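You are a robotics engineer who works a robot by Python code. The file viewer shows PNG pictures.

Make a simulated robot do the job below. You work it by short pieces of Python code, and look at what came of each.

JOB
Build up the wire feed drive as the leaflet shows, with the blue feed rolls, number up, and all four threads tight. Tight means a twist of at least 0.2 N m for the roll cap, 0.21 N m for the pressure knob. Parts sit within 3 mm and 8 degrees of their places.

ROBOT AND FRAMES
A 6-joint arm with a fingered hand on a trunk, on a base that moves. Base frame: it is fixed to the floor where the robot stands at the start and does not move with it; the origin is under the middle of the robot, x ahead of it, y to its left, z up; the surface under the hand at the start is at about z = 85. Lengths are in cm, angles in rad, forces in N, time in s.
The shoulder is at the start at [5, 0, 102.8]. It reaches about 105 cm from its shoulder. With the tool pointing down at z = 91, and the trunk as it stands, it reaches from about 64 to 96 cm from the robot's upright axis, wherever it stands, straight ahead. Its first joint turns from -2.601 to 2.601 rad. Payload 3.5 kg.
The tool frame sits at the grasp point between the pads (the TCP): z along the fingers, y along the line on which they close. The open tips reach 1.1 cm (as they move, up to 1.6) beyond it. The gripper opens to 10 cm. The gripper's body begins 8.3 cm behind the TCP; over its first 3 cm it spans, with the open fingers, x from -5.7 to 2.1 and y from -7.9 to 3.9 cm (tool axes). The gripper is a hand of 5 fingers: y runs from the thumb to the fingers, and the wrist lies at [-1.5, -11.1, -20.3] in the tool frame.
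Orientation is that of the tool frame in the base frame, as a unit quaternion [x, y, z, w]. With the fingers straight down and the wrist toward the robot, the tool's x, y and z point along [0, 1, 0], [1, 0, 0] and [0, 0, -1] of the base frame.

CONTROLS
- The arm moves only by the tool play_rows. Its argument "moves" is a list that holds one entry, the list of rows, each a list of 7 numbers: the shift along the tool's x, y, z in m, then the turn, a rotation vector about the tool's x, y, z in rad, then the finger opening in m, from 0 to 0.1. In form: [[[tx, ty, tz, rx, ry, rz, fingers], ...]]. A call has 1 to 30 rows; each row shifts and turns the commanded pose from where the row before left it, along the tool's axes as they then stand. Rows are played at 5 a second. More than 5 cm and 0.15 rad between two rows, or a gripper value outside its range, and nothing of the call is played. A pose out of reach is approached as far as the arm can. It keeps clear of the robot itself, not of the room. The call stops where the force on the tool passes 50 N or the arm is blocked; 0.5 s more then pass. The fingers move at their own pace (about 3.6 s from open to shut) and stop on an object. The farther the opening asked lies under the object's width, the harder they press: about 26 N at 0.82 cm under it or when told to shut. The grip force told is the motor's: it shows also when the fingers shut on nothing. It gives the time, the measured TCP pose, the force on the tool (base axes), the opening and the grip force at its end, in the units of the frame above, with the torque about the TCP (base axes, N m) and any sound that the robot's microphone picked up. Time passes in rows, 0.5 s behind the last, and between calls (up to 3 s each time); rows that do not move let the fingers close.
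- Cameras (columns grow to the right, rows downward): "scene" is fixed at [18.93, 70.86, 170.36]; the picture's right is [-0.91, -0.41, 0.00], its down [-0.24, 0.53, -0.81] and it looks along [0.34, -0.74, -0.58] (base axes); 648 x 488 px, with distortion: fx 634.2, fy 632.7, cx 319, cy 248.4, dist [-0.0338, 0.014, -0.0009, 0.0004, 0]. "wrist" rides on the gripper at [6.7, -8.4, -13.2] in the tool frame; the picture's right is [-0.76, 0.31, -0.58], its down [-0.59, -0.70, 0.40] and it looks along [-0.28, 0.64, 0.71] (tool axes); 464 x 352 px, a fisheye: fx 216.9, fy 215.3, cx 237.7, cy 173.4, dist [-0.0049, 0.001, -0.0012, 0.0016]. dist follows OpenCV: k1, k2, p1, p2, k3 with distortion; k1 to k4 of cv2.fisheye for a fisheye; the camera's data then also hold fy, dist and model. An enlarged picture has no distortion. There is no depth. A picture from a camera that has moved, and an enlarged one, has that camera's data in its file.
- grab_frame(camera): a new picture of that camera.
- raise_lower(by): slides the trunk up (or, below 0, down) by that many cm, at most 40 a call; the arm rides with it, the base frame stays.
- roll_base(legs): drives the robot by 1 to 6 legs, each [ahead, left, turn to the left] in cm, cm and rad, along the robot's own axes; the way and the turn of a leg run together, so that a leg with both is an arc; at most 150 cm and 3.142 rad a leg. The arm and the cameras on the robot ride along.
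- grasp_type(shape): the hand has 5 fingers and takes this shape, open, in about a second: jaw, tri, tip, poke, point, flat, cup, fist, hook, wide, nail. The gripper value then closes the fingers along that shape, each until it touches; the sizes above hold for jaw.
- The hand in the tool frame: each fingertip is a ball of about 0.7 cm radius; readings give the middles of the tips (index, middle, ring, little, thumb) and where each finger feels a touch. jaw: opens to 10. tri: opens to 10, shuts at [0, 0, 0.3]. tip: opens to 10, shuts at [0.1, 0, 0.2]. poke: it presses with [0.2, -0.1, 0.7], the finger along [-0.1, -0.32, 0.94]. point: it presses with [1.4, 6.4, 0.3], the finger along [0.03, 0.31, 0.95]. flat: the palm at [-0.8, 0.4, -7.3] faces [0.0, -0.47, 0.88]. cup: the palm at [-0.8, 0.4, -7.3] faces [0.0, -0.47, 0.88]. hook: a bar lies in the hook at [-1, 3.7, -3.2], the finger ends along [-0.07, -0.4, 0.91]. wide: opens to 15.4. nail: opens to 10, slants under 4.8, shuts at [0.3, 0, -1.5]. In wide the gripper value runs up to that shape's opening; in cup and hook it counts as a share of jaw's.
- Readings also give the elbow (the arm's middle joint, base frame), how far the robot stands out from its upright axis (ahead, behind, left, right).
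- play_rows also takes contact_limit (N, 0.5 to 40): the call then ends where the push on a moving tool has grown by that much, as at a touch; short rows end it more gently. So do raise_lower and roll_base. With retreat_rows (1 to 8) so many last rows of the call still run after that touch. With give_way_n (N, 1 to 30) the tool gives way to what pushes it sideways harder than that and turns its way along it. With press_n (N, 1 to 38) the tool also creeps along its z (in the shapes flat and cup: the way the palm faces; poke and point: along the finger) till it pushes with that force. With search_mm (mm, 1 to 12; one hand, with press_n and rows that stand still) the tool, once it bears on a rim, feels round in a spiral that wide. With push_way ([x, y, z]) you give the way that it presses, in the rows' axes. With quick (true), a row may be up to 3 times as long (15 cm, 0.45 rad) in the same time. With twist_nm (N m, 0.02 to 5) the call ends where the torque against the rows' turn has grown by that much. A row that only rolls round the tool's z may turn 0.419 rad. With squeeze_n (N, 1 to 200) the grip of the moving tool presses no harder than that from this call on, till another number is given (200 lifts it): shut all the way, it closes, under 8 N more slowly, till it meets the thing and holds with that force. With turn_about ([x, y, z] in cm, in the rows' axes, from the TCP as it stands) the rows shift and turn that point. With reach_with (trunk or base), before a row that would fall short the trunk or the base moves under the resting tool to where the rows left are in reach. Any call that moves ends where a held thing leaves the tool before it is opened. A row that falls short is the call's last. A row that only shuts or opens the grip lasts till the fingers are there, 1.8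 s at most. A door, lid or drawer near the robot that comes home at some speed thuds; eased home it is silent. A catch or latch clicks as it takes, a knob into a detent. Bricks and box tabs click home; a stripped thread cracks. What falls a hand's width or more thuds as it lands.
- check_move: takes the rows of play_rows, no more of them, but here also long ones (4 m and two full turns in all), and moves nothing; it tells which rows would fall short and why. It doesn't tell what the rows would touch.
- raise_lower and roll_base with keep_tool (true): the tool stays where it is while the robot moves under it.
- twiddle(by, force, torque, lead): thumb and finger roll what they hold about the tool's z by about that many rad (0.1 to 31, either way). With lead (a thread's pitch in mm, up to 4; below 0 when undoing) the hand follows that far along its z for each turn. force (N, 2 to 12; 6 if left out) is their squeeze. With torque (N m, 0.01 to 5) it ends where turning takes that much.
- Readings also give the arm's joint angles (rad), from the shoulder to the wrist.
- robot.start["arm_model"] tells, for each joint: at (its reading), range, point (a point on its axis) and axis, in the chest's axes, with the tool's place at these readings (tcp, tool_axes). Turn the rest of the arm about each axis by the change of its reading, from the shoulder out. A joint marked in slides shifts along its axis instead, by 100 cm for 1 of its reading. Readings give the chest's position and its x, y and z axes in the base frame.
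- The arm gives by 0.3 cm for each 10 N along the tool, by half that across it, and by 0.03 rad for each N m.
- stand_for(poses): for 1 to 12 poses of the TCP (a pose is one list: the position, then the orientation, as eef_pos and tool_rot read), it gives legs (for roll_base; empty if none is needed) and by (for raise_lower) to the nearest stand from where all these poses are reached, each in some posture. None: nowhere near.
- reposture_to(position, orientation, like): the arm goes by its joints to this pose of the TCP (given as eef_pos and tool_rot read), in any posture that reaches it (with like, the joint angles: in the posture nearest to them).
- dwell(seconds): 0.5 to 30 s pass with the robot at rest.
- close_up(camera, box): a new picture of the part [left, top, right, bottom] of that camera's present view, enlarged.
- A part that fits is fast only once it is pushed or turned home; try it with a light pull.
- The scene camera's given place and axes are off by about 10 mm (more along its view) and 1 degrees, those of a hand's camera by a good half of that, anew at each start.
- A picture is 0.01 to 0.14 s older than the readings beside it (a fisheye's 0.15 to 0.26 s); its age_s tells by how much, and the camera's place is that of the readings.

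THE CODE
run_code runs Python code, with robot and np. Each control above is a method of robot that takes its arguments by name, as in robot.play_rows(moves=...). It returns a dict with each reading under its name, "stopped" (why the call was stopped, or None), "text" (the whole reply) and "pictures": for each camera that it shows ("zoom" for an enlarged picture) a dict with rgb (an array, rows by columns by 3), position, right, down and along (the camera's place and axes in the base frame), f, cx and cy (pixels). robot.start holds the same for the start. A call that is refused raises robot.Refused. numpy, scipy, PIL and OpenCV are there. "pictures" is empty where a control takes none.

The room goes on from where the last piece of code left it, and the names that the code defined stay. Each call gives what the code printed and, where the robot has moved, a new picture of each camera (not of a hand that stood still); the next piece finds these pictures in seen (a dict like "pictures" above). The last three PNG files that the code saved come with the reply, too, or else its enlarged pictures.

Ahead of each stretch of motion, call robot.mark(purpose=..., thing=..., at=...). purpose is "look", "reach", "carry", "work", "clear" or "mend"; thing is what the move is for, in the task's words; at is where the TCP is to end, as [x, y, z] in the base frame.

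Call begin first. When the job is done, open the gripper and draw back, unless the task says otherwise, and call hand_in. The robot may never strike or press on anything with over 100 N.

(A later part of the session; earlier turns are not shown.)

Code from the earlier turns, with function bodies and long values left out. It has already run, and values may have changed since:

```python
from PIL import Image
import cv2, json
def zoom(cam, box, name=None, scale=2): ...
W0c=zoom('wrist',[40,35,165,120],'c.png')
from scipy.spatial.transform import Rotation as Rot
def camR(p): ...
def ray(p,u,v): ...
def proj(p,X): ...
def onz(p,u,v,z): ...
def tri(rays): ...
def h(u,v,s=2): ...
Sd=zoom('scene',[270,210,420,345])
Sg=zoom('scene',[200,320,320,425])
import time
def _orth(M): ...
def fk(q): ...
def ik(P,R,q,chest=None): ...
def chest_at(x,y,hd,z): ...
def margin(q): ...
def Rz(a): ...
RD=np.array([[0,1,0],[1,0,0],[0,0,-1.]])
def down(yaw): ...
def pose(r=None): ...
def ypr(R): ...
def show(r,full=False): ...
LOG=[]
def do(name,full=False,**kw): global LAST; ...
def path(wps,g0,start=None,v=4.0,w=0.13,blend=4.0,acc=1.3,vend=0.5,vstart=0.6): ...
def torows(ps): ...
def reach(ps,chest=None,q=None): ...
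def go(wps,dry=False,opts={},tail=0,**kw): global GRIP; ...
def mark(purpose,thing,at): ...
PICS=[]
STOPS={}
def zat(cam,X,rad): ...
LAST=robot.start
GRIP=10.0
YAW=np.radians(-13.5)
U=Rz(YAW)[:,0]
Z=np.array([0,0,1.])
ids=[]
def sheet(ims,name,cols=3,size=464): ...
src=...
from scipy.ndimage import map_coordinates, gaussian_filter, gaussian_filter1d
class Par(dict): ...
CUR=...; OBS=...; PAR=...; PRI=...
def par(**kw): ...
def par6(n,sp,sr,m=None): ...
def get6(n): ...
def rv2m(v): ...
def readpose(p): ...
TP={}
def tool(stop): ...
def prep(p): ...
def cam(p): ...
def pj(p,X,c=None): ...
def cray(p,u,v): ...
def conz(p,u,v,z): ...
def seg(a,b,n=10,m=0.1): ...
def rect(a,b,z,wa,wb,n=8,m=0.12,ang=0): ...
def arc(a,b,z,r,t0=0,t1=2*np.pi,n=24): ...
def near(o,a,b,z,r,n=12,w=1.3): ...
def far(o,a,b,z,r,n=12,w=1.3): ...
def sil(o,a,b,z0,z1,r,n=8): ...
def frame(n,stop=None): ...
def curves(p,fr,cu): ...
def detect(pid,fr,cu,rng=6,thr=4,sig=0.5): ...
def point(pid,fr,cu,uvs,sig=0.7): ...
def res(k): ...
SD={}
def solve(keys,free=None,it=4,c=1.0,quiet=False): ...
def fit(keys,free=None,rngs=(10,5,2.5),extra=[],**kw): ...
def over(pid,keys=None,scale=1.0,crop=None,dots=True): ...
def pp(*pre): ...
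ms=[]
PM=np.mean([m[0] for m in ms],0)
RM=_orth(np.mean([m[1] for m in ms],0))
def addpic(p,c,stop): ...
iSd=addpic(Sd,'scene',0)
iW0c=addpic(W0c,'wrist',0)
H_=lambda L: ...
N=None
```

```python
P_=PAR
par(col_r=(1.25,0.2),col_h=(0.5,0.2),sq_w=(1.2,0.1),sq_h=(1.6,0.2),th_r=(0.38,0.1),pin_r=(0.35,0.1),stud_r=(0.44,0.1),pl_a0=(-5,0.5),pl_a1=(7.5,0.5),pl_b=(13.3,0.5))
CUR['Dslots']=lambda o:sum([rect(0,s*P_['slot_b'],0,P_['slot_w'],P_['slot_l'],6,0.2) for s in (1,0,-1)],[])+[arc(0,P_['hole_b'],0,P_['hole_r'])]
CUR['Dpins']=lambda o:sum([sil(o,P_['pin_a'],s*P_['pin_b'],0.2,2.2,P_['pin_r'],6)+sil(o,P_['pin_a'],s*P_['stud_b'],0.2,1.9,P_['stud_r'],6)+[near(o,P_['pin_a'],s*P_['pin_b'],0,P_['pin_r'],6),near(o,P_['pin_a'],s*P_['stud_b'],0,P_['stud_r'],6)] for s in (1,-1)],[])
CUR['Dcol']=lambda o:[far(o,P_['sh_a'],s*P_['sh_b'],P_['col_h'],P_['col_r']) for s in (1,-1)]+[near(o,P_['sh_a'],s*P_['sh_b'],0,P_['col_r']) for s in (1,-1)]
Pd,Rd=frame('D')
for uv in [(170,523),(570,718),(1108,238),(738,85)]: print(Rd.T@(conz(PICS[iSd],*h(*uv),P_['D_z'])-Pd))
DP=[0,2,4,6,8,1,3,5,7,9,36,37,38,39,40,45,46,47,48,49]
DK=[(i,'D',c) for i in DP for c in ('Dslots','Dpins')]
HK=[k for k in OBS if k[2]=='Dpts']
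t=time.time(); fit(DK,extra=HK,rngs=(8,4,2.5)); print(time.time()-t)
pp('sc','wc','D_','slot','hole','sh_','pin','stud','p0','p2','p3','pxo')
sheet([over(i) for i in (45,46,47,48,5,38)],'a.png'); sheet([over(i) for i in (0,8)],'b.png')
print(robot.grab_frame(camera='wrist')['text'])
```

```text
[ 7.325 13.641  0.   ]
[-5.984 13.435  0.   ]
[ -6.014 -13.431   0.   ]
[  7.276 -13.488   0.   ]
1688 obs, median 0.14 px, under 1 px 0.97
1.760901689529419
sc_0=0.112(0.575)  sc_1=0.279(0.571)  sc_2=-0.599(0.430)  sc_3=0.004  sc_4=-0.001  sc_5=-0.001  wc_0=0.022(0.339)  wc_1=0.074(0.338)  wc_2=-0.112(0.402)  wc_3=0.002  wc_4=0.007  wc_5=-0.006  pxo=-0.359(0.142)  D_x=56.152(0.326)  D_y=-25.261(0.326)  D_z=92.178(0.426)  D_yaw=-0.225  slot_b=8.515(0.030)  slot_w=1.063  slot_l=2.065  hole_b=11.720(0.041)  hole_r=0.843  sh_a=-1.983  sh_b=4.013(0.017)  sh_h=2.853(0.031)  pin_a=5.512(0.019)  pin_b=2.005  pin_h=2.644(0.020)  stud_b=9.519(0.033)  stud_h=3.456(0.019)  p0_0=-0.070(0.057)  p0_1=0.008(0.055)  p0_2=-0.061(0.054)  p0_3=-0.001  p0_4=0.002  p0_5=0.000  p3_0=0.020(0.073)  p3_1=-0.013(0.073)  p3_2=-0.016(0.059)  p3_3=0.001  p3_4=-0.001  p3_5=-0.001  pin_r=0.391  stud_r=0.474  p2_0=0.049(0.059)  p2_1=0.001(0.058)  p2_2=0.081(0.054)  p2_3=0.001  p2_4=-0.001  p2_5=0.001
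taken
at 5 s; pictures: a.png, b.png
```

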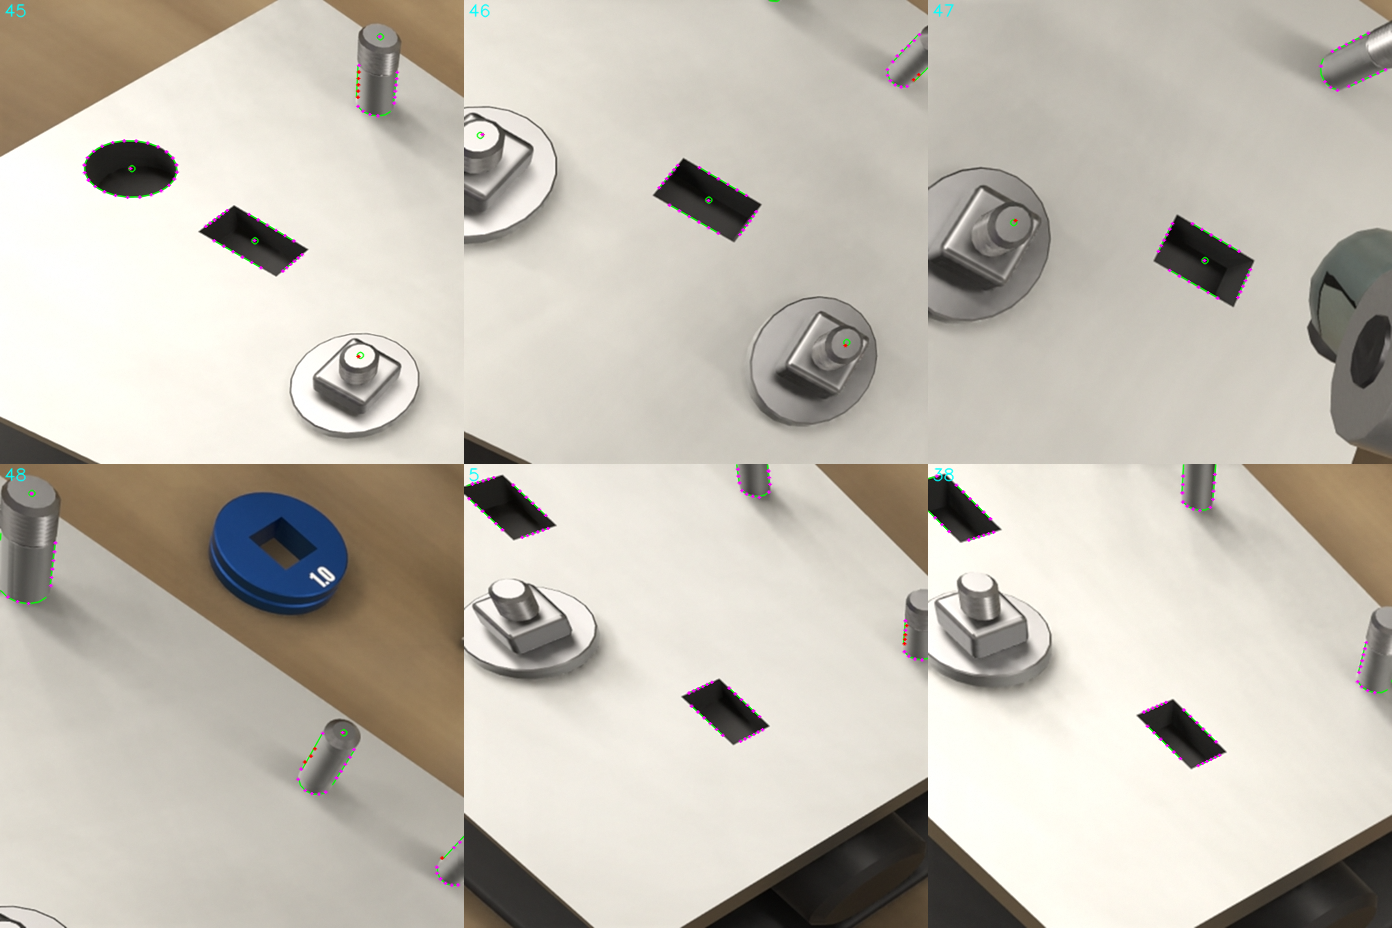

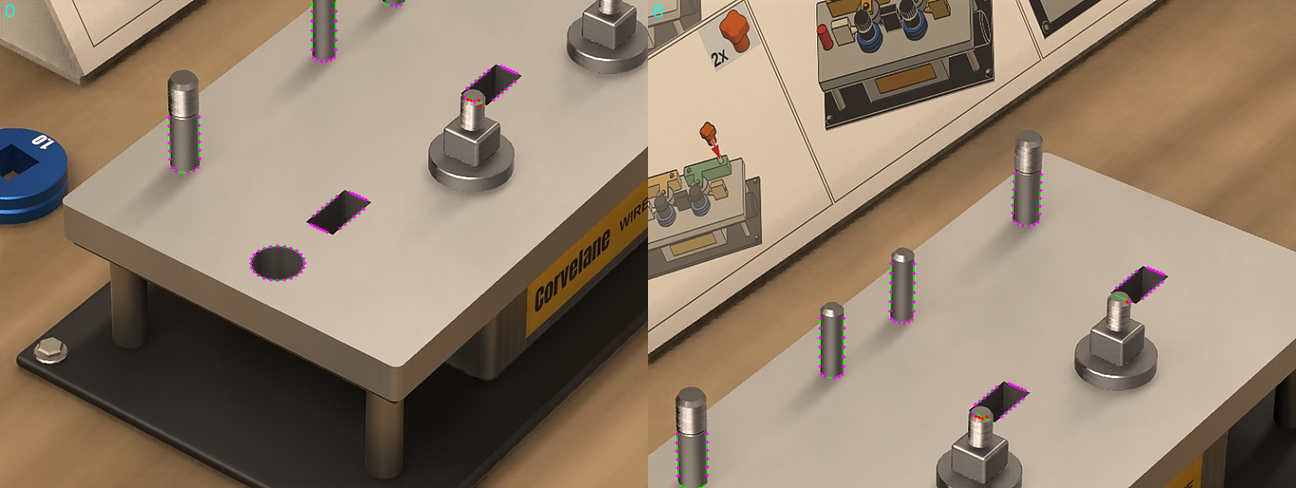

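```python
par(slot_b=(8.5,0),hole_b=(11.7,0),sh_a=(-2,0),sh_b=(4,0),pin_a=(5.5,0),pin_b=(2,0),stud_b=(9.5,0))
par6('T',0,0); par(tip_r0=(0.7,0.1),tip_r1=(0.7,0.1),tip_r4=(0.8,0.1))
def ballarc(o,c,r,dirn,w=1.2,n=14):
    d=c-o; L=np.linalg.norm(d); d=d/L; e1=dirn-d*(d@dirn); e1/=np.linalg.norm(e1); e2=np.cross(d,e1); t=np.linspace(-w,w,n)[:,None]
    return c-d*r*r/L+r*np.sqrt(1-r*r/L/L)*(e1*np.cos(t)+e2*np.sin(t))
def tipcur(stop,fs=(0,1,4)):
    tips=np.array(STOPS[stop]['fingertips'])@RD.T; n=f'tips{stop}_'+''.join(map(str,fs))
    CUR[n]=lambda o:[ballarc(o,tips[i],P_[f'tip_r{i}'],np.array([-0.3 if i<4 else 0.3,0,-1.])) for i in fs]
    return n
Pt,Rt=pose()
a=zat('scene',Pt,4); b=zat('wrist',Pt+3.2*U,2.2); c=zat('wrist',Pt-3.3*U,2.2)
TK=[(x['id'],'@T',tipcur(3)) for x in (a,b,c)]
sheet([over(a['id'],TK,2,(160,120,484,364)),over(b['id'],TK),over(c['id'],TK)],'a.png')
```

```text
at 5 s; pictures: a.png
```

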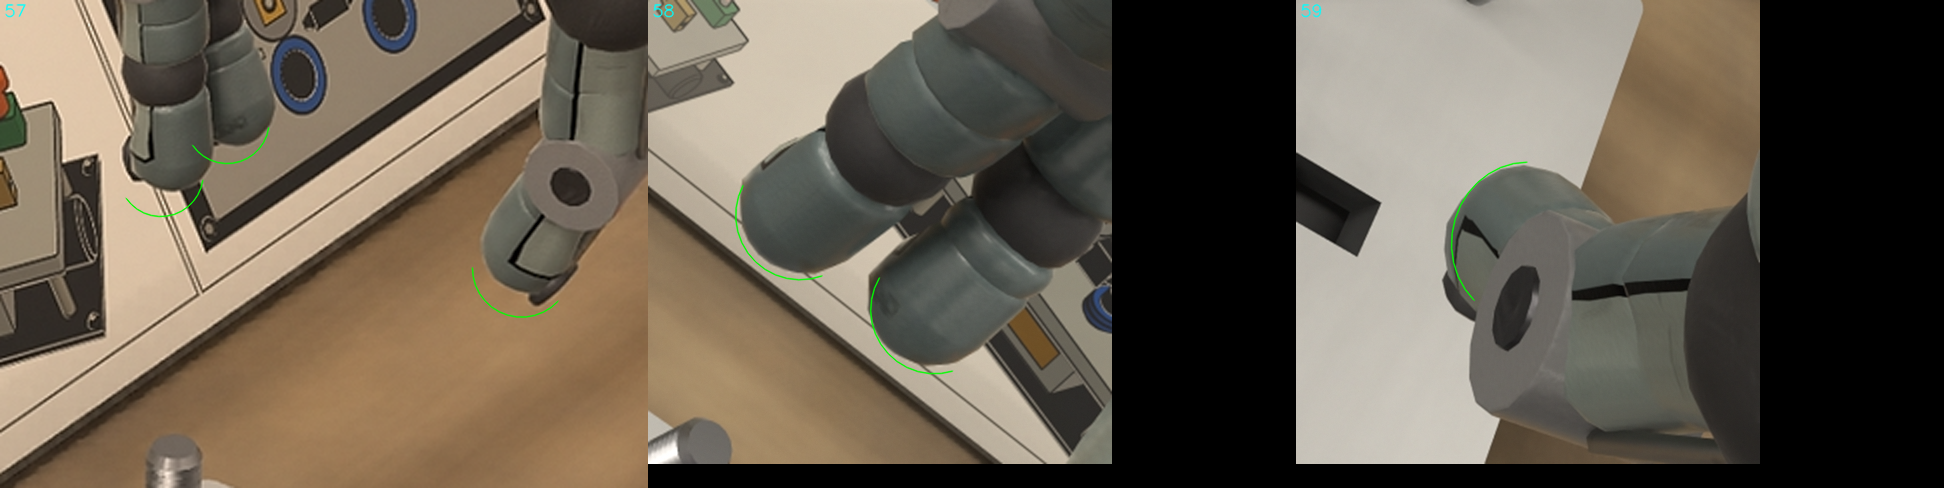

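```python
tips=np.array(STOPS[3]['fingertips'])@RD.T
CUR['tipc3']=lambda o,tips=tips:[tips[[i]] for i in (0,1,4)]
point(57,'@T','tipc3',[(160+171/2,120+148/2),(160+233/2,120+103/2),(160+528/2,120+246/2)],sig=2)
point(58,'@T','tipc3',[(802-648,211),(931-648,304),N],sig=4)
solve(list(OBS),it=3)
TK=[(57,'@T',tipcur(3)),(58,'@T',tipcur(3,(0,1))),(59,'@T',tipcur(3,(4,)))]
for rng in (6,3):
    detect(*TK[0],rng=rng*0.7,sig=3); detect(*TK[1],rng=rng*1.5,sig=6); detect(*TK[2],rng=rng*1.5,sig=6)
    for k in TK: OBS[k]['hand']=True
    solve(list(OBS),it=2,c=0.5)
pp('sc','wc','D_','tip','p0','p2','p3','pxo')
sheet([over(57,TK,2,(160,120,484,364)),over(58,TK),over(59,TK)],'a.png')
g=PICS[addpic(Sg,'scene',0)]; iSg=g['id']
def vert(p,top,bot,zb):
    B=conz(p,*bot,zb); X,_=tri([cray(p,*top),(B,Z)]); return B,X[2]-zb
print(tri([cray(PICS[48],282,543-464),cray(PICS[iSd],*h(112,471))]))
print(vert(PICS[iSd],h(110,505),h(110,546),85))
print('rack',vert(g,h(315,877),h(320,938),85))
for t,b in [((357,652),(368,751)),((620,422),(624,521)),((858,211),(861,309))]: print(vert(g,h(*t),h(*b),86.5))
for L in [[(306,625),(357,653),(459,560),(411,533)],[(569,397),(620,423),(713,337),(665,312)],[(812,187),(858,212),(946,135),(901,110)]]:
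    Q=np.array([conz(g,*h(*x),89.0) for x in L]); print(Q.mean(0),((Q-Q.mean(0))@frame('D')[1])[:,:2].ravel())
```

```text
1698 obs, median 0.16 px, under 1 px 0.97
1775 obs, median 0.15 px, under 1 px 0.93
1758 obs, median 0.15 px, under 1 px 0.94
sc_0=0.289(0.370)  sc_1=-0.264(0.122)  sc_2=-1.332(0.088)  sc_3=0.003  sc_4=-0.001  sc_5=0.000  wc_0=-0.260(0.053)  wc_1=0.405(0.045)  wc_2=0.480(0.049)  wc_3=0.002  wc_4=0.007  wc_5=-0.009  pxo=-0.297(0.139)  D_x=56.403(0.084)  D_y=-25.554(0.059)  D_z=91.665(0.066)  D_yaw=-0.223  p0_0=-0.082(0.054)  p0_1=-0.000(0.047)  p0_2=-0.076(0.051)  p0_3=-0.001  p0_4=0.002  p0_5=0.000  p3_0=0.027(0.064)  p3_1=0.023(0.049)  p3_2=0.018(0.049)  p3_3=0.001  p3_4=-0.000  p3_5=-0.001  p2_0=0.053(0.054)  p2_1=-0.023(0.050)  p2_2=0.067(0.052)  p2_3=0.001  p2_4=-0.001  p2_5=0.001  tip_r0=0.688(0.023)  tip_r1=0.676(0.027)  tip_r4=0.814(0.026)
(array([ 72.404, -21.067,  86.521]), [np.float64(0.011877556141217598), np.float64(0.011877556141238964)])
(array([ 71.751, -19.582,  85.   ]), np.float64(1.5223052125885204))
rack (array([61.892, 15.071, 85.   ]), np.float64(1.6397356748859977))
(array([62.552, 12.074, 86.5  ]), np.float64(2.6313927486030053))
(array([61.035,  5.248, 86.5  ]), np.float64(2.6485996160063507))
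(array([59.498, -1.59 , 86.5  ]), np.float64(2.6595307040431493))
[62.898 10.544 89.   ] [ 0.574  1.411 -0.619  1.334 -0.555 -1.397  0.599 -1.348]
[61.355  3.663 89.   ] [ 0.575  1.415 -0.636  1.334 -0.554 -1.402  0.615 -1.348]
[59.804 -3.181 89.   ] [ 0.581  1.368 -0.585  1.358 -0.582 -1.355  0.586 -1.371]
at 5 s; pictures: a.png
```

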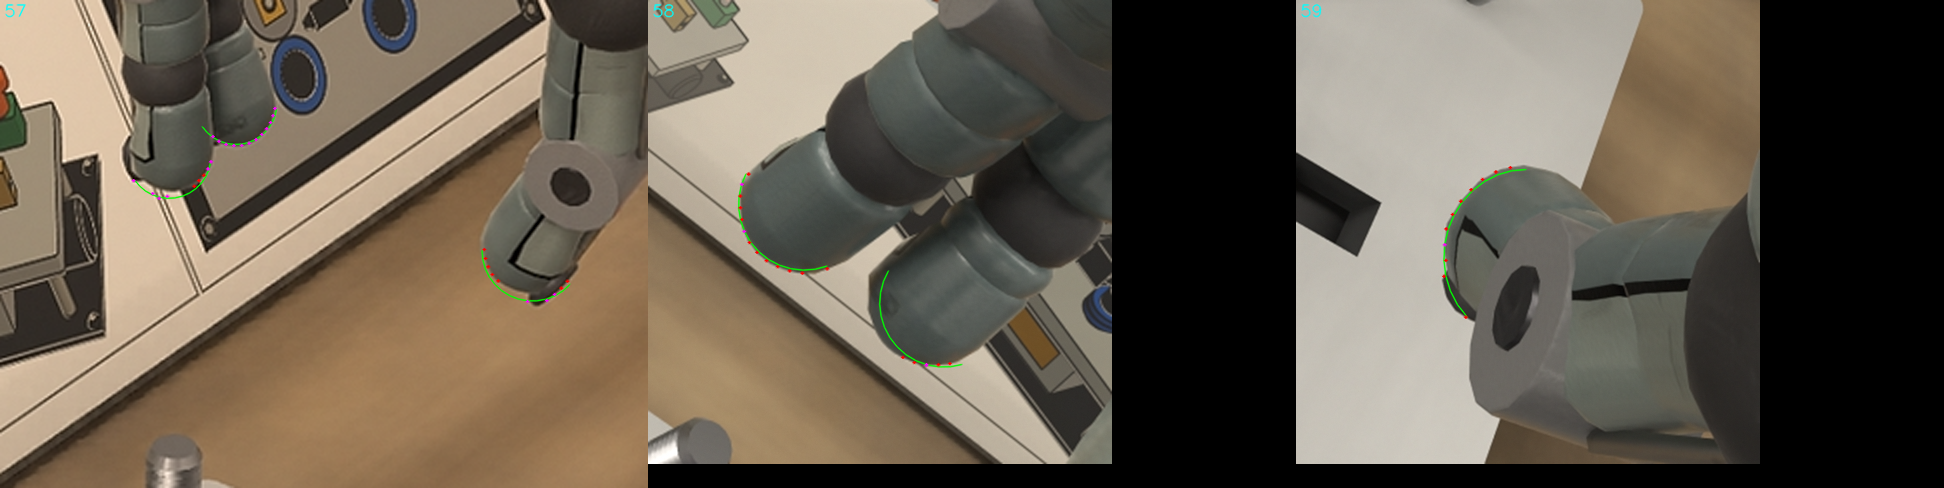

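```python
YAW=P_['D_yaw']; U=Rz(YAW)[:,0]; V=Rz(YAW)[:,1]
mark('reach','brass wire guide',(62.7,10.8,88.5))
go([((61.5,5.5,100),down(YAW),3.5),((62.7,10.8,97),down(YAW),3.2),((62.7,10.8,92.5),down(YAW),3.2)],start=tool(3))
print(LAST['fingertips'])
ids=[zat('wrist',X,r)['id'] for X,r in [((62.7,10.8,88),3),((61.2,3.9,88),3),((59.7,-3,88),3),((73.9,-5,86),4),((84,-15,87),5),((58,-17,92),6)]]
a=zat('scene',(62.7,10.8,90),4); print(ids,a['id'])
sheet([PICS[i]['rgb'] for i in ids],'a.png'); sheet([a['rgb']],'b.png')
```

```text
15 rows; least joint margins [1.974 0.463 0.059 2.58  0.672 2.528]
t 9.6 P [62.79 10.81 92.56] ypr [-12.752  -0.179  -0.143] F [-0.4, 0.4, 0.0] T [-0.01, 0.02, 0.03] w 3.23 gf 0.0 stop None
    {"joints allow a turn about the tool's z of": [1.571, -1.396]}
   miss [0.09 0.01 0.06] [-0.179 -0.143  0.05 ]
[[0.95, 2.24, 0.45], [-0.93, 2.33, 0.44], [-2.41, -1.68, -4.14], [-3.32, -1.65, -4.84], [0.03, -2.38, 0.27]]
[61, 62, 63, 64, 65, 66] 67
at 10 s; pictures: scene, wrist, a.png, b.png
```

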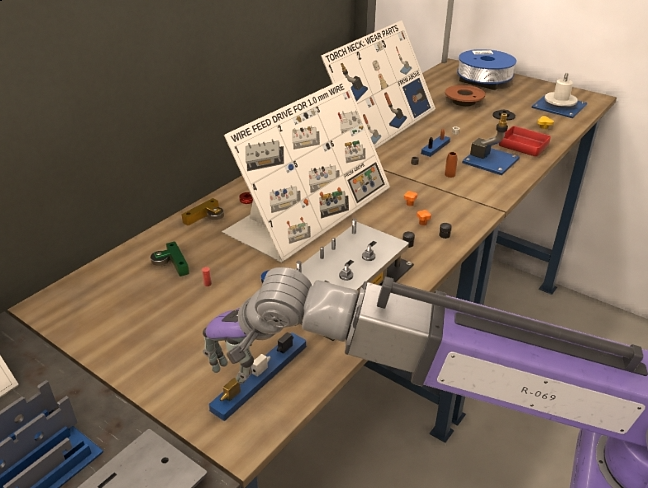

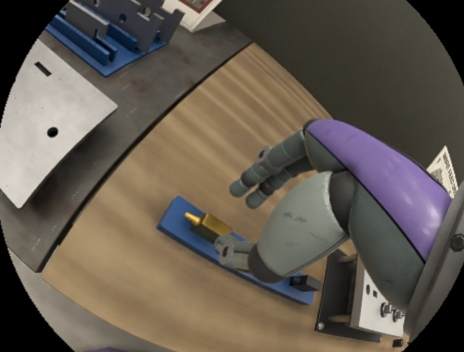

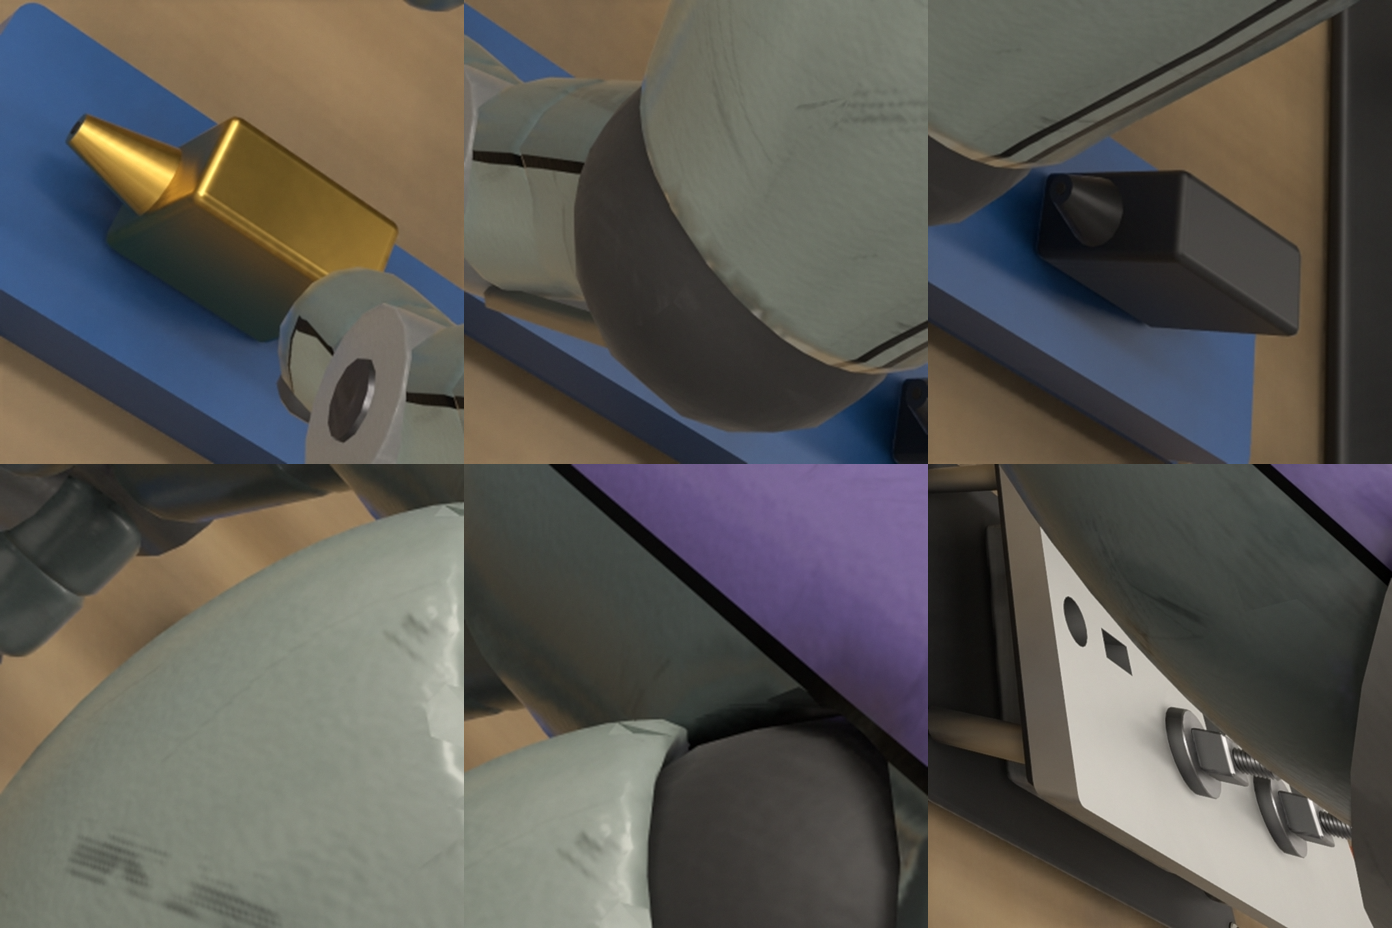

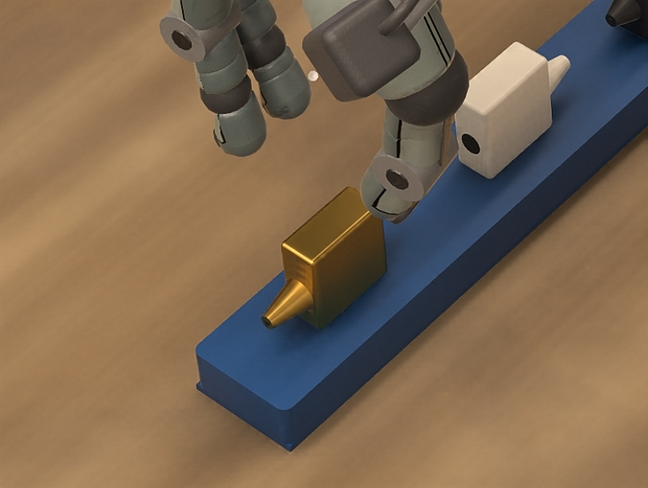

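```python
def boxsil(o,lo,hi,r=0.0,n=8,m=0.12,key=None):
    """outline of a box with rounded edges; always 6 lines"""
    lo=np.array(lo,float)+r; hi=np.array(hi,float)-r; c=(lo+hi)/2; s=np.where(o>c,1,-1) if key is None else np.array(key); hs=(hi-lo)/2; out=[]
    for ax in range(3):
        i,j=[k for k in range(3) if k!=ax]
        for f in (1,-1):
            e=np.zeros(3); e[i]=s[i]*f; e[j]=-s[j]*f; d=np.eye(3)[ax]; q=c+e*hs
            nn=np.cross(d,o-q); nn/=np.linalg.norm(nn); nn*=np.sign(nn@e)
            out.append(seg(q-d*hs[ax]+nn*r,q+d*hs[ax]+nn*r,n,m))
    return out
par(g_w=(1.25,0.1),g_l=(2.85,0.1),g_h=(2.7,0.15),g_r=(0.12,0.03),table=(85.1,0.3),rack_h=(1.6,0.2))
for n,b in dict(Gbr=0,Gwh=-7,Gbk=-14).items():
    X=np.array([62.7,10.8,0])+V*b; par(**{n+'_x':(X[0],1),n+'_y':(X[1],1),n+'_z':(86.65,0.5),n+'_yaw':(YAW,0.02)})
par(K_x=(61.15,1),K_y=(3.97,1),K_z=(86.65,0.5),K_yaw=(YAW,0.03),k_w=(3.6,0.3),k_l=(21.5,0.5),k_p=(7,0.1))
CUR['guide']=lambda o:boxsil(o,(-P_['g_w']/2,-P_['g_l']/2,0),(P_['g_w']/2,P_['g_l']/2,P_['g_h']),P_['g_r'],key=(-1,1,1))
for s in (1,0,-1): CUR[f'kg{s}']=lambda o,s=s:[l+[0,s*P_['k_p'],0] for l in CUR['guide'](o-[0,s*P_['k_p'],0])]
GK=[(33,'K','kg1'),(33,'K','kg0'),(33,'K','kg-1'),(32,'K','kg1'),(34,'K','kg-1')]
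fit(GK,free=['K_x','K_y','g_','k_p'],rngs=(8,4,2))
WK=[(61,'K','kg1'),(63,'K','kg-1'),(66,'D','Dslots')]
sheet([over(i,WK) for i in (61,63,66)],'a.png')
```

```text
228 obs, median 0.16 px, under 1 px 0.97
at 10 s; pictures: a.png
```

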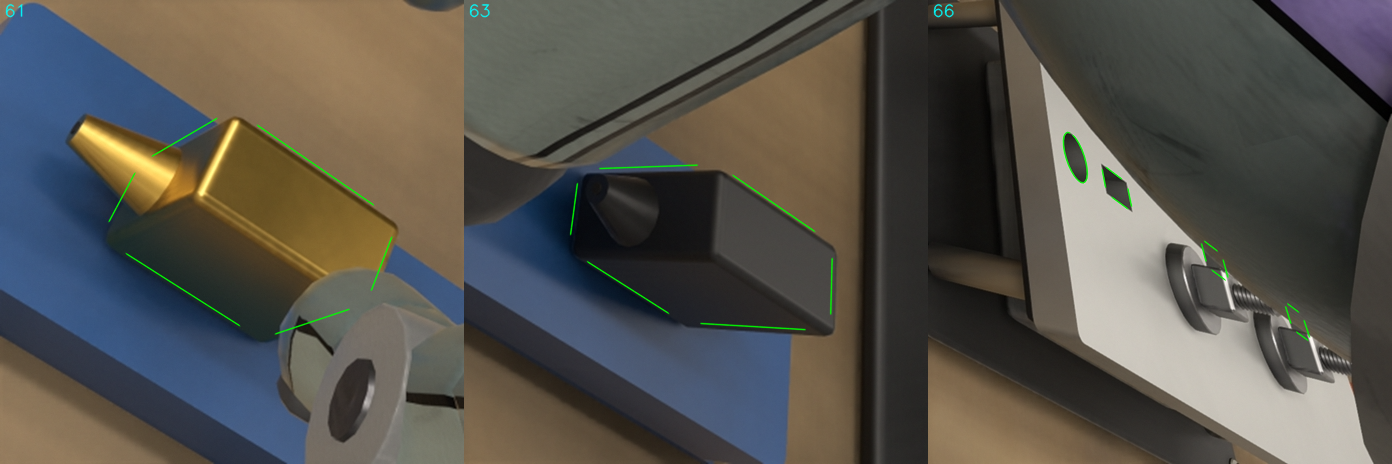

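```python
def mask(pid,*polys,fr=None):
    p=PICS[pid]; m=np.zeros(p['rgb'].shape[:2],np.uint8)
    for q in polys: cv2.fillPoly(m,[np.array(q,np.int32)],1)
    p['mask' if fr is None else ('mask',fr)]=m
mask(61,[(272,345),(285,290),(330,262),(390,265),(464,310),(464,464),(280,464)],[(60,140),(85,108),(185,145),(140,220)])
mask(66,[(240,200),(464,200),(464,464),(240,464)])
def fittips(pid,fs=(0,1,4),rng=5):
    p=PICS[pid]; k=(pid,'@T',tipcur(p['stop'],fs)); detect(*k,rng=rng,sig=3 if p['cam']=='scene' else 6); OBS[k]['hand']=True; return k
for rng in (8,4,2.5):
    for k in GK+WK: detect(*k,rng=rng,thr=2.5)
    fittips(67); solve(list(OBS),it=2,c=max(rng/5,0.5))
pp('sc','wc','D_','K_','g_','k_p','tip','p0','p2','p3','p4','pxo')
sheet([over(i) for i in (61,63)]+[over(67,None,2,(190,90,460,335))],'a.png')
print(tool(4)[0],ypr(tool(4)[1]),TP[4][0],ypr(TP[4][1]))
Pk,Rk=frame('K'); print(Pk+Rk@[0,P_['k_p'],0])
```

```text
2163 obs, median 0.17 px, under 1 px 0.93
2161 obs, median 0.16 px, under 1 px 0.93
2159 obs, median 0.16 px, under 1 px 0.93
sc_0=0.335(0.163)  sc_1=-0.238(0.078)  sc_2=-1.354(0.083)  sc_3=0.003  sc_4=-0.001  sc_5=-0.000  wc_0=-0.215(0.043)  wc_1=0.410(0.041)  wc_2=0.473(0.048)  wc_3=0.002  wc_4=0.007  wc_5=-0.008  pxo=-0.303(0.138)  D_x=56.401(0.052)  D_y=-25.547(0.054)  D_z=91.647(0.061)  D_yaw=-0.224  p0_0=-0.089(0.053)  p0_1=-0.030(0.042)  p0_2=-0.092(0.047)  p0_3=-0.001  p0_4=0.001  p0_5=0.001  p3_0=0.021(0.042)  p3_1=-0.007(0.041)  p3_2=-0.001(0.042)  p3_3=0.001  p3_4=-0.000  p3_5=-0.001  p2_0=0.046(0.053)  p2_1=-0.050(0.043)  p2_2=0.052(0.047)  p2_3=0.001  p2_4=-0.001  p2_5=0.001  tip_r0=0.674(0.021)  tip_r1=0.696(0.022)  tip_r4=0.800(0.022)  g_w=1.274  g_l=2.774  g_h=2.765  g_r=0.123(0.021)  K_x=61.122(0.071)  K_y=4.105(0.055)  K_z=86.764(0.063)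  K_yaw=-0.224  k_p=6.996  p4_0=0.021(0.072)  p4_1=0.086(0.044)  p4_2=0.048(0.046)  p4_3=0.001  p4_4=0.000  p4_5=-0.000
[62.746 10.81  92.643] [-12.675  -0.227   0.044] [62.725 10.725 92.595] [-12.658  -0.264   0.01 ]
[62.675 10.926 86.764]
at 10 s; pictures: a.png
```

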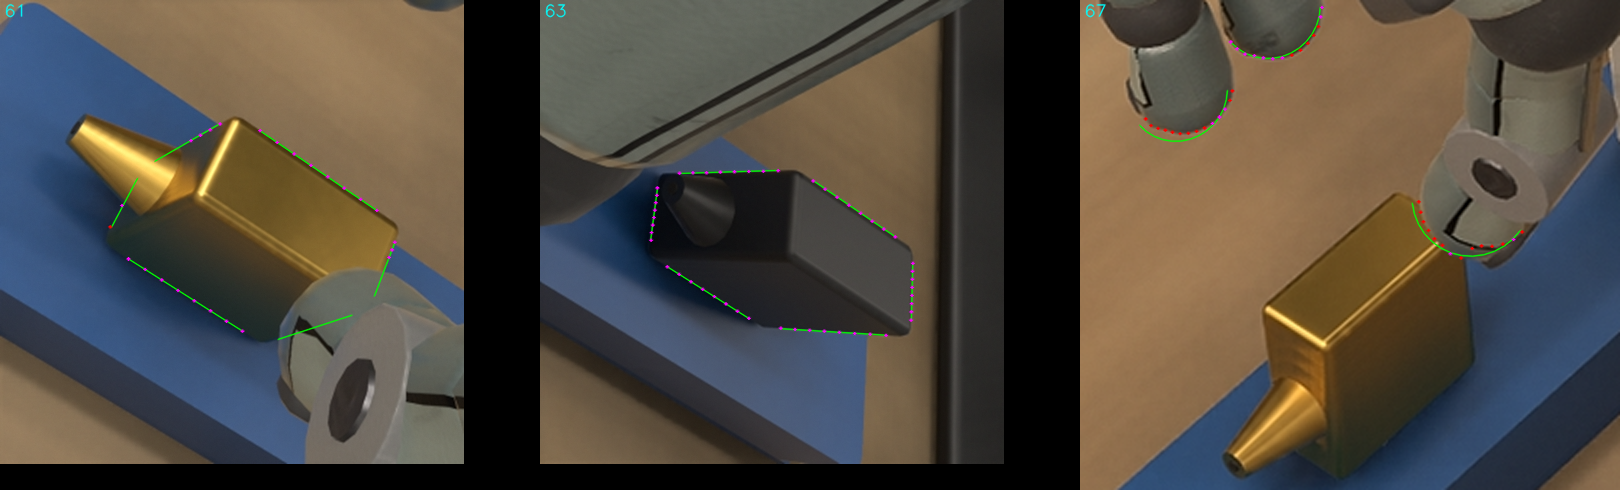

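```python
YAW=P_['D_yaw']; U=Rz(YAW)[:,0]; V=Rz(YAW)[:,1]
G=Pk+Rk@[0,7,2.05]+U*0.03
r=go([(G,down(YAW),2.2,1.5)],start=tool(4))
def grip(g,n=1,**kw):
    global GRIP
    GRIP=g; return do('play_rows',moves=[[[0,0,0,0,0,0,g/100]]*n],**kw)
r=grip(0,squeeze_n=20,full=True)
a=zat('wrist',G-Z*0.7,3); b=zat('scene',G,4); c=zat('wrist',(58,-17,92),6); print(a['id'],b['id'],c['id'])
KK=[(a['id'],'K','kg1'),(b['id'],'K','kg1'),(c['id'],'D','Dslots')]
sheet([over(a['id'],KK),over(b['id'],KK,2,(190,120,460,365)),over(c['id'],KK)],'a.png')
```

```text
4 rows; least joint margins [2.349 0.654 0.072 2.572 0.842 2.508]
t 10.8 P [62.76 10.96 88.61] ypr [-12.752  -0.179  -0.143] F [-0.4, 0.7, -0.7] T [0.01, -0.01, 0.01] w 2.22 gf 0.0 stop None
    {"joints allow a turn about the tool's z of": [1.571, -1.571]}
   miss [ 0.054  0.036 -0.204] [-0.179 -0.143  0.073]
time_s: 12.6
eef_pos: [62.91, 10.86, 88.77]
tool_rot: [0.781, 0.624, 0.0, 0.003]
wrist_force: [1.9, -1.2, -0.3]
mean force: [1.26, -0.25, 0.05]
wrist_torque: [0.0, -0.02, 0.02]
grip_width: 1.0
grip_force: 20.5
shape: tri
fingertips: [[0.73, 0.88, 0.21], [-0.92, 0.8, 0.33], [-2.24, -1.89, -4.78], [-3.13, -1.72, -5.69], [0.0, -1.39, 0.17]]
touch: [[0.73, 0.44, 0.35], [-0.75, 0.42, 0.35], -, -, [-0.02, -0.92, 0.21]]
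joint angles: [-0.218, 1.682, 0.0, 0.072, -0.293, -1.098, 0.494]
elbow: [41.55, 9.71, 107.7]
joints allow a turn about the tool's z of: [1.571, -1.571]
trunk travel left (down, up): [-52.3, 18.7]
robot x, y, heading: [-7.02, -0.08, -0.002]
stands out: [74.3, 32.8, 31.0, 31.0]
chest position: [-6.99, 0.03, 102.75]
chest axes: [[1.0, -0.0001, -0.0009], [0.0001, 1.0, -0.0008], [0.0009, 0.0008, 1.0]]
68 69 70
at 13 s; pictures: scene, wrist, a.png
```

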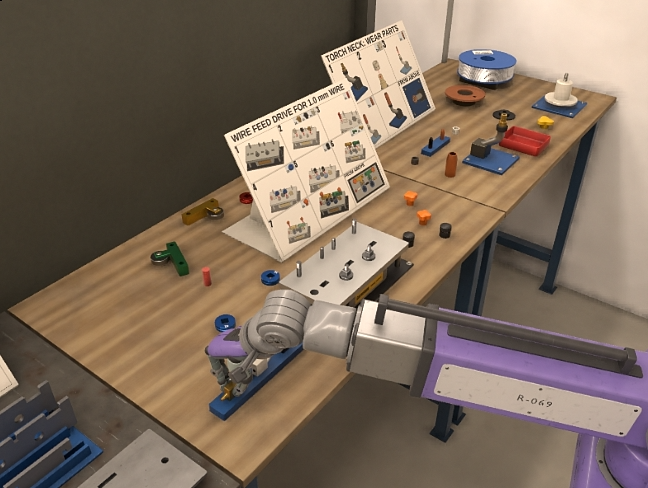

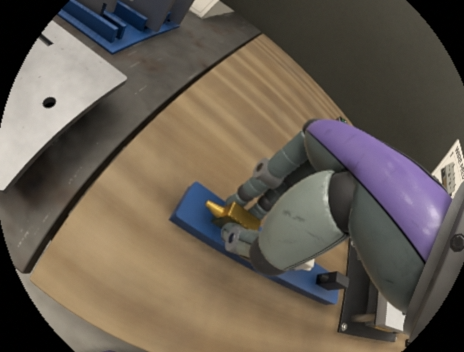

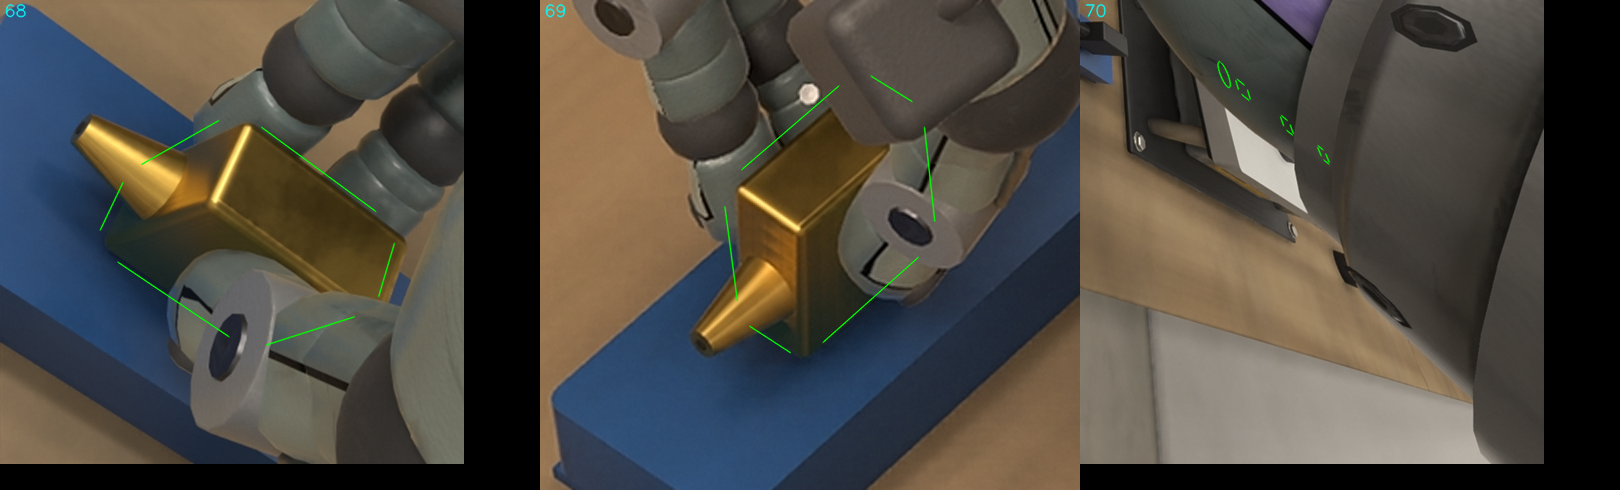

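```python
Pd,Rd=frame('D')
def Dp(a,b,z): 
    Pd,Rd=frame('D'); return Pd+Rd@np.array([a,b,z],float)
mark('carry','brass wire guide',Dp(0.25,-8.5,2.05))
R=down(YAW)
r=go([(G+U*0.18+Z*0.3,R,0,0.5),(G+U*0.18+Z*2,R,0,0.8),(G+Z*11,R,0),(Dp(0.25,-8.5,8.6),R,0),(Dp(0.25,-8.5,4.4),R,0)],start=(G,R),vstart=0.3,blend=3)
print(r['fingertips'],r.get('touch'))
def drivepics(L=[(0,10,0,3.5),(0,0,0,3),(0,-8.5,0,3),(5.5,9.5,1,3),(5.5,0,1,4)]):
    out=[]
    for a,b,z,rad in L:
        p=zat('wrist',Dp(a,b,z),rad)
        if p: out.append(p['id']); prep(p)
    return out
ids=drivepics()
X=pose()[0]-Z*1.8; a=zat('wrist',X,3.2); b=zat('scene',X,4); print(ids,a['id'],b['id'],len(LOG))
par6('H1',0.3,0.08,[-0.2,0,-2.05,0,0,0])
KK=[(i,'D',c) for i in ids+[b['id']] for c in ('Dslots','Dpins')]+[(x['id'],'@H1','guide') for x in (a,b)]
sheet([over(i,KK) for i in ids+[a['id']]],'a.png'); sheet([over(b['id'],KK,3,(190,120,460,365))],'b.png')
```

```text
20 rows; least joint margins [1.939 0.504 0.056 2.572 0.725 2.507]
t 17.6 P [ 54.78 -33.92  95.87] ypr [-13.074   0.34    0.124] F [0.4, 0.2, -0.7] T [0.0, 0.01, 0.02] w 0.44 gf 19.8 stop None
    {'touch': [[0.96, 0.27, 0.25], [-0.84, 0.28, 0.39], None, None, [0.06, -0.95, 0.27]], "joints allow a turn about the tool's z of": [2.094, -0.698]}
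   miss [ 0.022 -0.03  -0.177] [ 0.197  0.304 -0.25 ]
[[0.83, 0.61, 0.16], [-0.85, 0.86, 0.39], [-2.32, -1.84, -5.51], [-3.27, -1.74, -6.31], [0.09, -1.52, 0.17]] [[0.96, 0.27, 0.25], [-0.84, 0.28, 0.39], None, None, [0.06, -0.95, 0.27]]
[71, 72, 73, 74, 75] 76 77 7
at 18 s; pictures: scene, wrist, a.png, b.png
```

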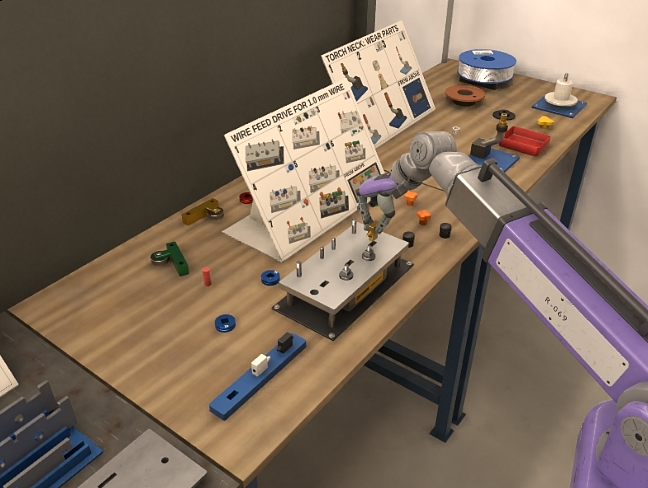

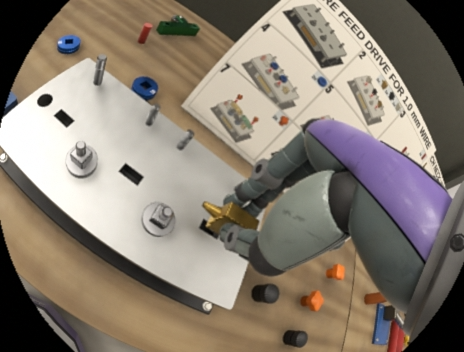

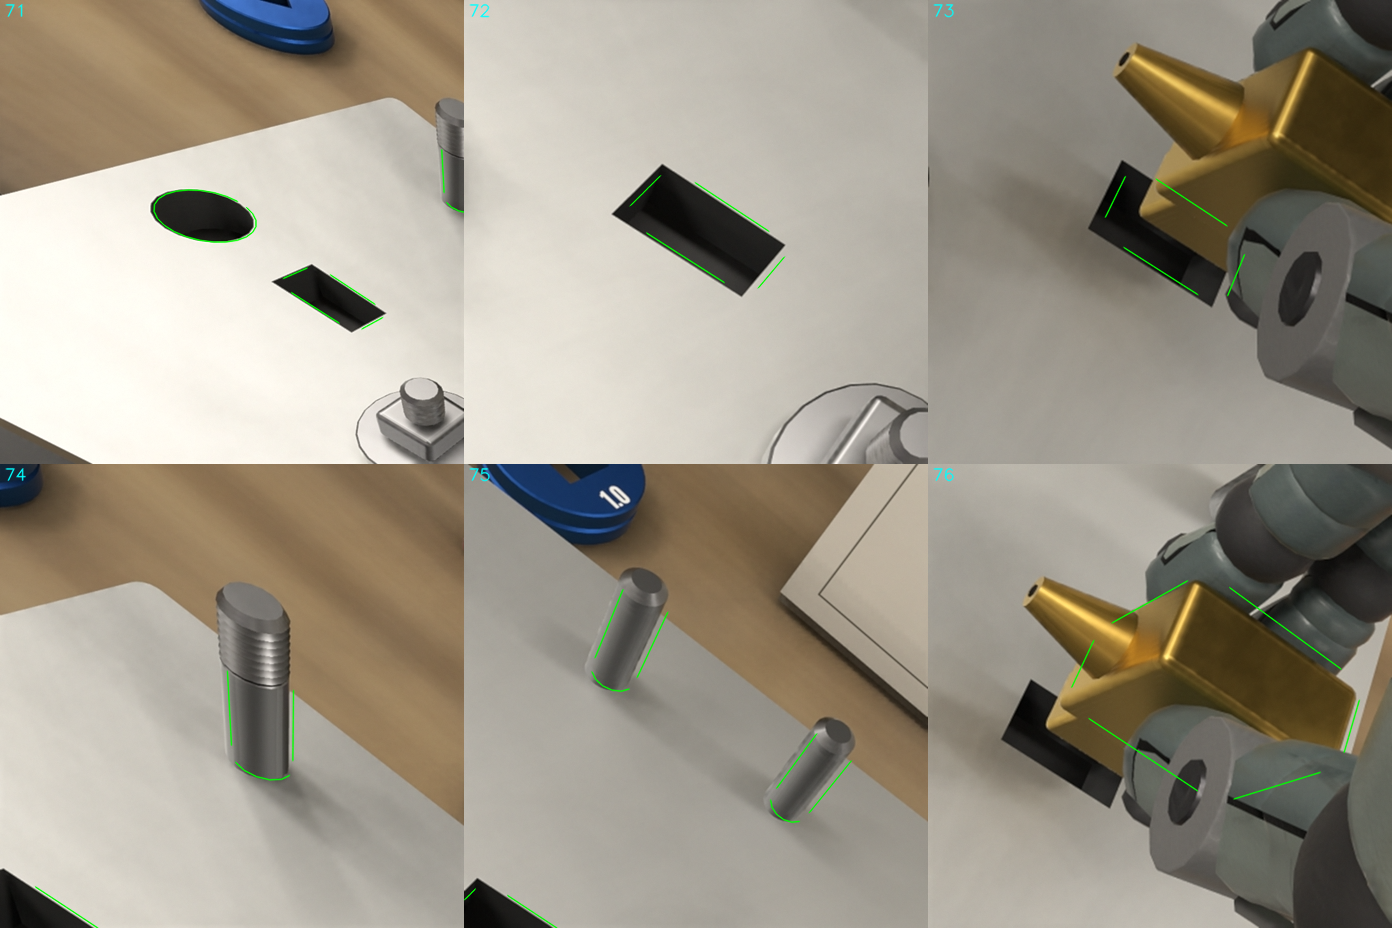

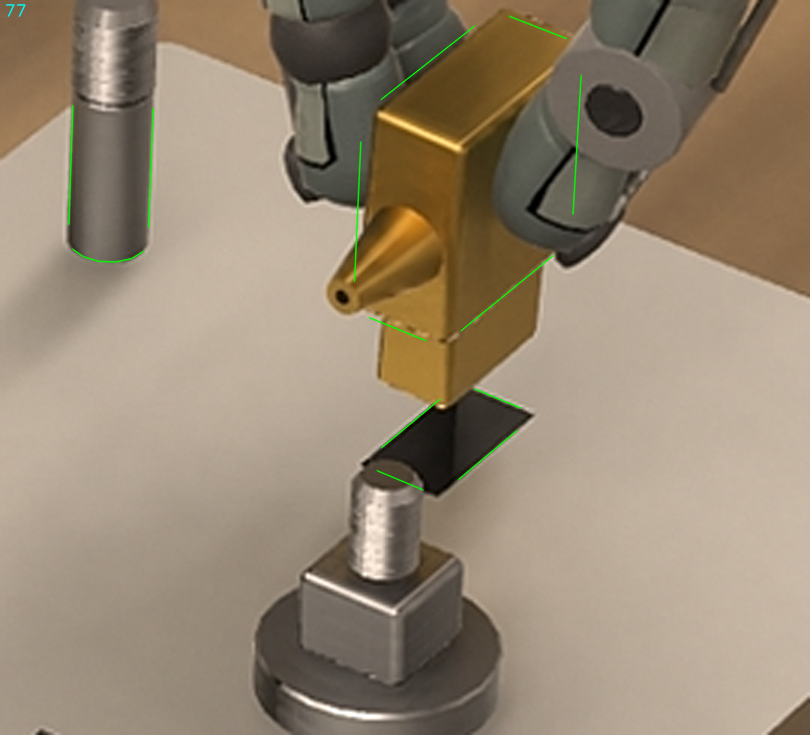

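```python
par(n_z=(1.1,0.2),n_r0=(0.55,0.1),n_r1=(0.22,0.05),n_l=(1.6,0.2),t_w=(1.0,0.01),t_l=(2.0,0.01),t_h=(1.2,0.15))
def conesil(o,a,b,ra,rb,n=6):
    a=np.array(a,float);b=np.array(b,float); d=b-a; L=np.linalg.norm(d); d/=L; w=o-a; hh=w@d; e1=w-d*hh; q=np.linalg.norm(e1); e1/=q; e2=np.cross(d,e1)
    c=np.clip((ra+(rb-ra)*hh/L)/q,-1,1); s=np.sqrt(1-c*c)
    return [seg(a+ra*(c*e1+f*s*e2),b+rb*(c*e1+f*s*e2),n,0.15) for f in (1,-1)]
def endarc(o,b,d,r,n=6,sgn=-1,w=1.1):
    b=np.array(b,float); d=np.array(d,float); e1=(o-b)-d*((o-b)@d); e1*=sgn/np.linalg.norm(e1); e2=np.cross(d,e1); t=np.linspace(-w,w,n)[:,None]
    return b+r*(e1*np.cos(t)+e2*np.sin(t))
def nose(o,L='n_l'):
    a=(0,P_['g_l']/2,P_['n_z']); b=(0,P_['g_l']/2+P_[L],P_['n_z'])
    return conesil(o,a,b,P_['n_r0'],P_['n_r1'])+[endarc(o,b,(0,1,0),P_['n_r1'])]
CUR['nose']=nose
CUR['tang']=lambda o:[l for i,l in enumerate(boxsil(o,(-P_['t_w']/2,-P_['t_l']/2,-P_['t_h']),(P_['t_w']/2,P_['t_l']/2,-P_['t_h']+0.6),0.05,n=6,key=(-1,1,1))) if l[:,2].mean()<-P_['t_h']+0.45]
def handmask(pid,extra=[]):
    p=PICS[pid]; prep(p); P,R=tool(p['stop']); t=np.array(STOPS[p['stop']]['fingertips'][4]); m=np.zeros(p['rgb'].shape[:2],np.uint8); o,Rc=cam(p)
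    ch=[(t,0.88),(t+[0,-1.0,-1.6],1.2),(np.array([0.4,t[1]*0.6-1.8,-5]),1.25),(np.array([0.4,-2.6,-7.5]),1.7)]
    sp=[(a[0]*(1-s)+b[0]*s,a[1]*(1-s)+b[1]*s) for a,b in zip(ch[:-1],ch[1:]) for s in np.linspace(0,1,6)]
    if p['cam']=='scene': sp.append((PM+[0.4,-1,-1.2],2.0))
    for c,r in sp+extra:
        q=pj(p,ballarc(o,P+R@c,r,Rc[:,0],np.pi,24)); cv2.fillPoly(m,[np.clip(q,-3000,3000).astype(np.int32)],1)
    p['mask']=m
handmask(61)
fit([(61,'K','knose'),(33,'K','knose')] if CUR.setdefault('knose',lambda o:[l+[0,P_['k_p'],0] for l in nose(o-[0,P_['k_p'],0])]) else 0,free=['n_'])
def locate(ids,rngs=(18,8,3),cs=('Dslots','Dpins')):
    s=PICS[ids[0]]['stop']
    for i in ids:
        if 'mask' not in PICS[i]: handmask(i)
    fit([(i,'D',cs[0]) for i in ids],free=[f'p{s}_'],rngs=rngs[:2],thr=8)
    fit([(i,'D',c) for i in ids for c in cs],free=[f'p{s}_'],rngs=rngs[-1:])
locate([71,72,74,75])
solve(list(OBS),it=2,c=0.5)
for i in (73,76,77): handmask(i)
PAR['H1_0']=-0.3
HK=[(i,'@H1',c) for i in (73,76,77) for c in ('guide','nose','tang')]
fit(HK,free=['H1','t_h'],rngs=(12,8,4,2.5),thr=3)
solve(list(OBS),it=2,c=0.5)
pp('sc','wc','D_','n_','t_','g_','p7','H1')
def rel(fr,stop):
    P,R=frame(fr,stop); Pd,Rd=frame('D'); return Rd.T@(P-Pd),np.degrees(Rot.from_matrix(Rd.T@R).as_euler('ZYX'))
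print(rel('@H1',7),tool(7)[0],ypr(tool(7)[1]))
sheet([over(73),over(76),over(77,None,3,(240,110,420,300))],'a.png')
```

```text
36 obs, median 0.24 px, under 1 px 0.83
80 obs, median 0.11 px, under 1 px 1.00
139 obs, median 0.21 px, under 1 px 0.93
2334 obs, median 0.16 px, under 1 px 0.93
173 obs, median 0.54 px, under 1 px 0.72
2507 obs, median 0.17 px, under 1 px 0.93
sc_0=0.283(0.161)  sc_1=-0.217(0.076)  sc_2=-1.308(0.079)  sc_3=0.004  sc_4=-0.001  sc_5=0.000  wc_0=-0.233(0.041)  wc_1=0.430(0.039)  wc_2=0.485(0.047)  wc_3=0.003  wc_4=0.008  wc_5=-0.008  D_x=56.413(0.047)  D_y=-25.539(0.050)  D_z=91.614(0.057)  D_yaw=-0.224  g_w=1.281  g_l=2.785  g_h=2.777  g_r=0.140(0.019)  p7_0=0.004(0.037)  p7_1=-0.094(0.036)  p7_2=0.054(0.039)  p7_3=0.001  p7_4=0.001  p7_5=0.001  H1_0=-0.227(0.035)  H1_1=0.069(0.033)  H1_2=-2.098(0.048)  H1_3=0.006  H1_4=-0.040  H1_5=0.015  n_z=1.181  n_r0=0.503  n_r1=0.218  n_l=1.310  t_w=0.999  t_l=1.981  t_h=1.160
(array([-0.043, -8.573,  2.288]), array([ 0.672, -1.892,  0.412])) [ 54.686 -34.013  95.999] [-13.      0.388   0.094]
at 18 s; pictures: a.png
```

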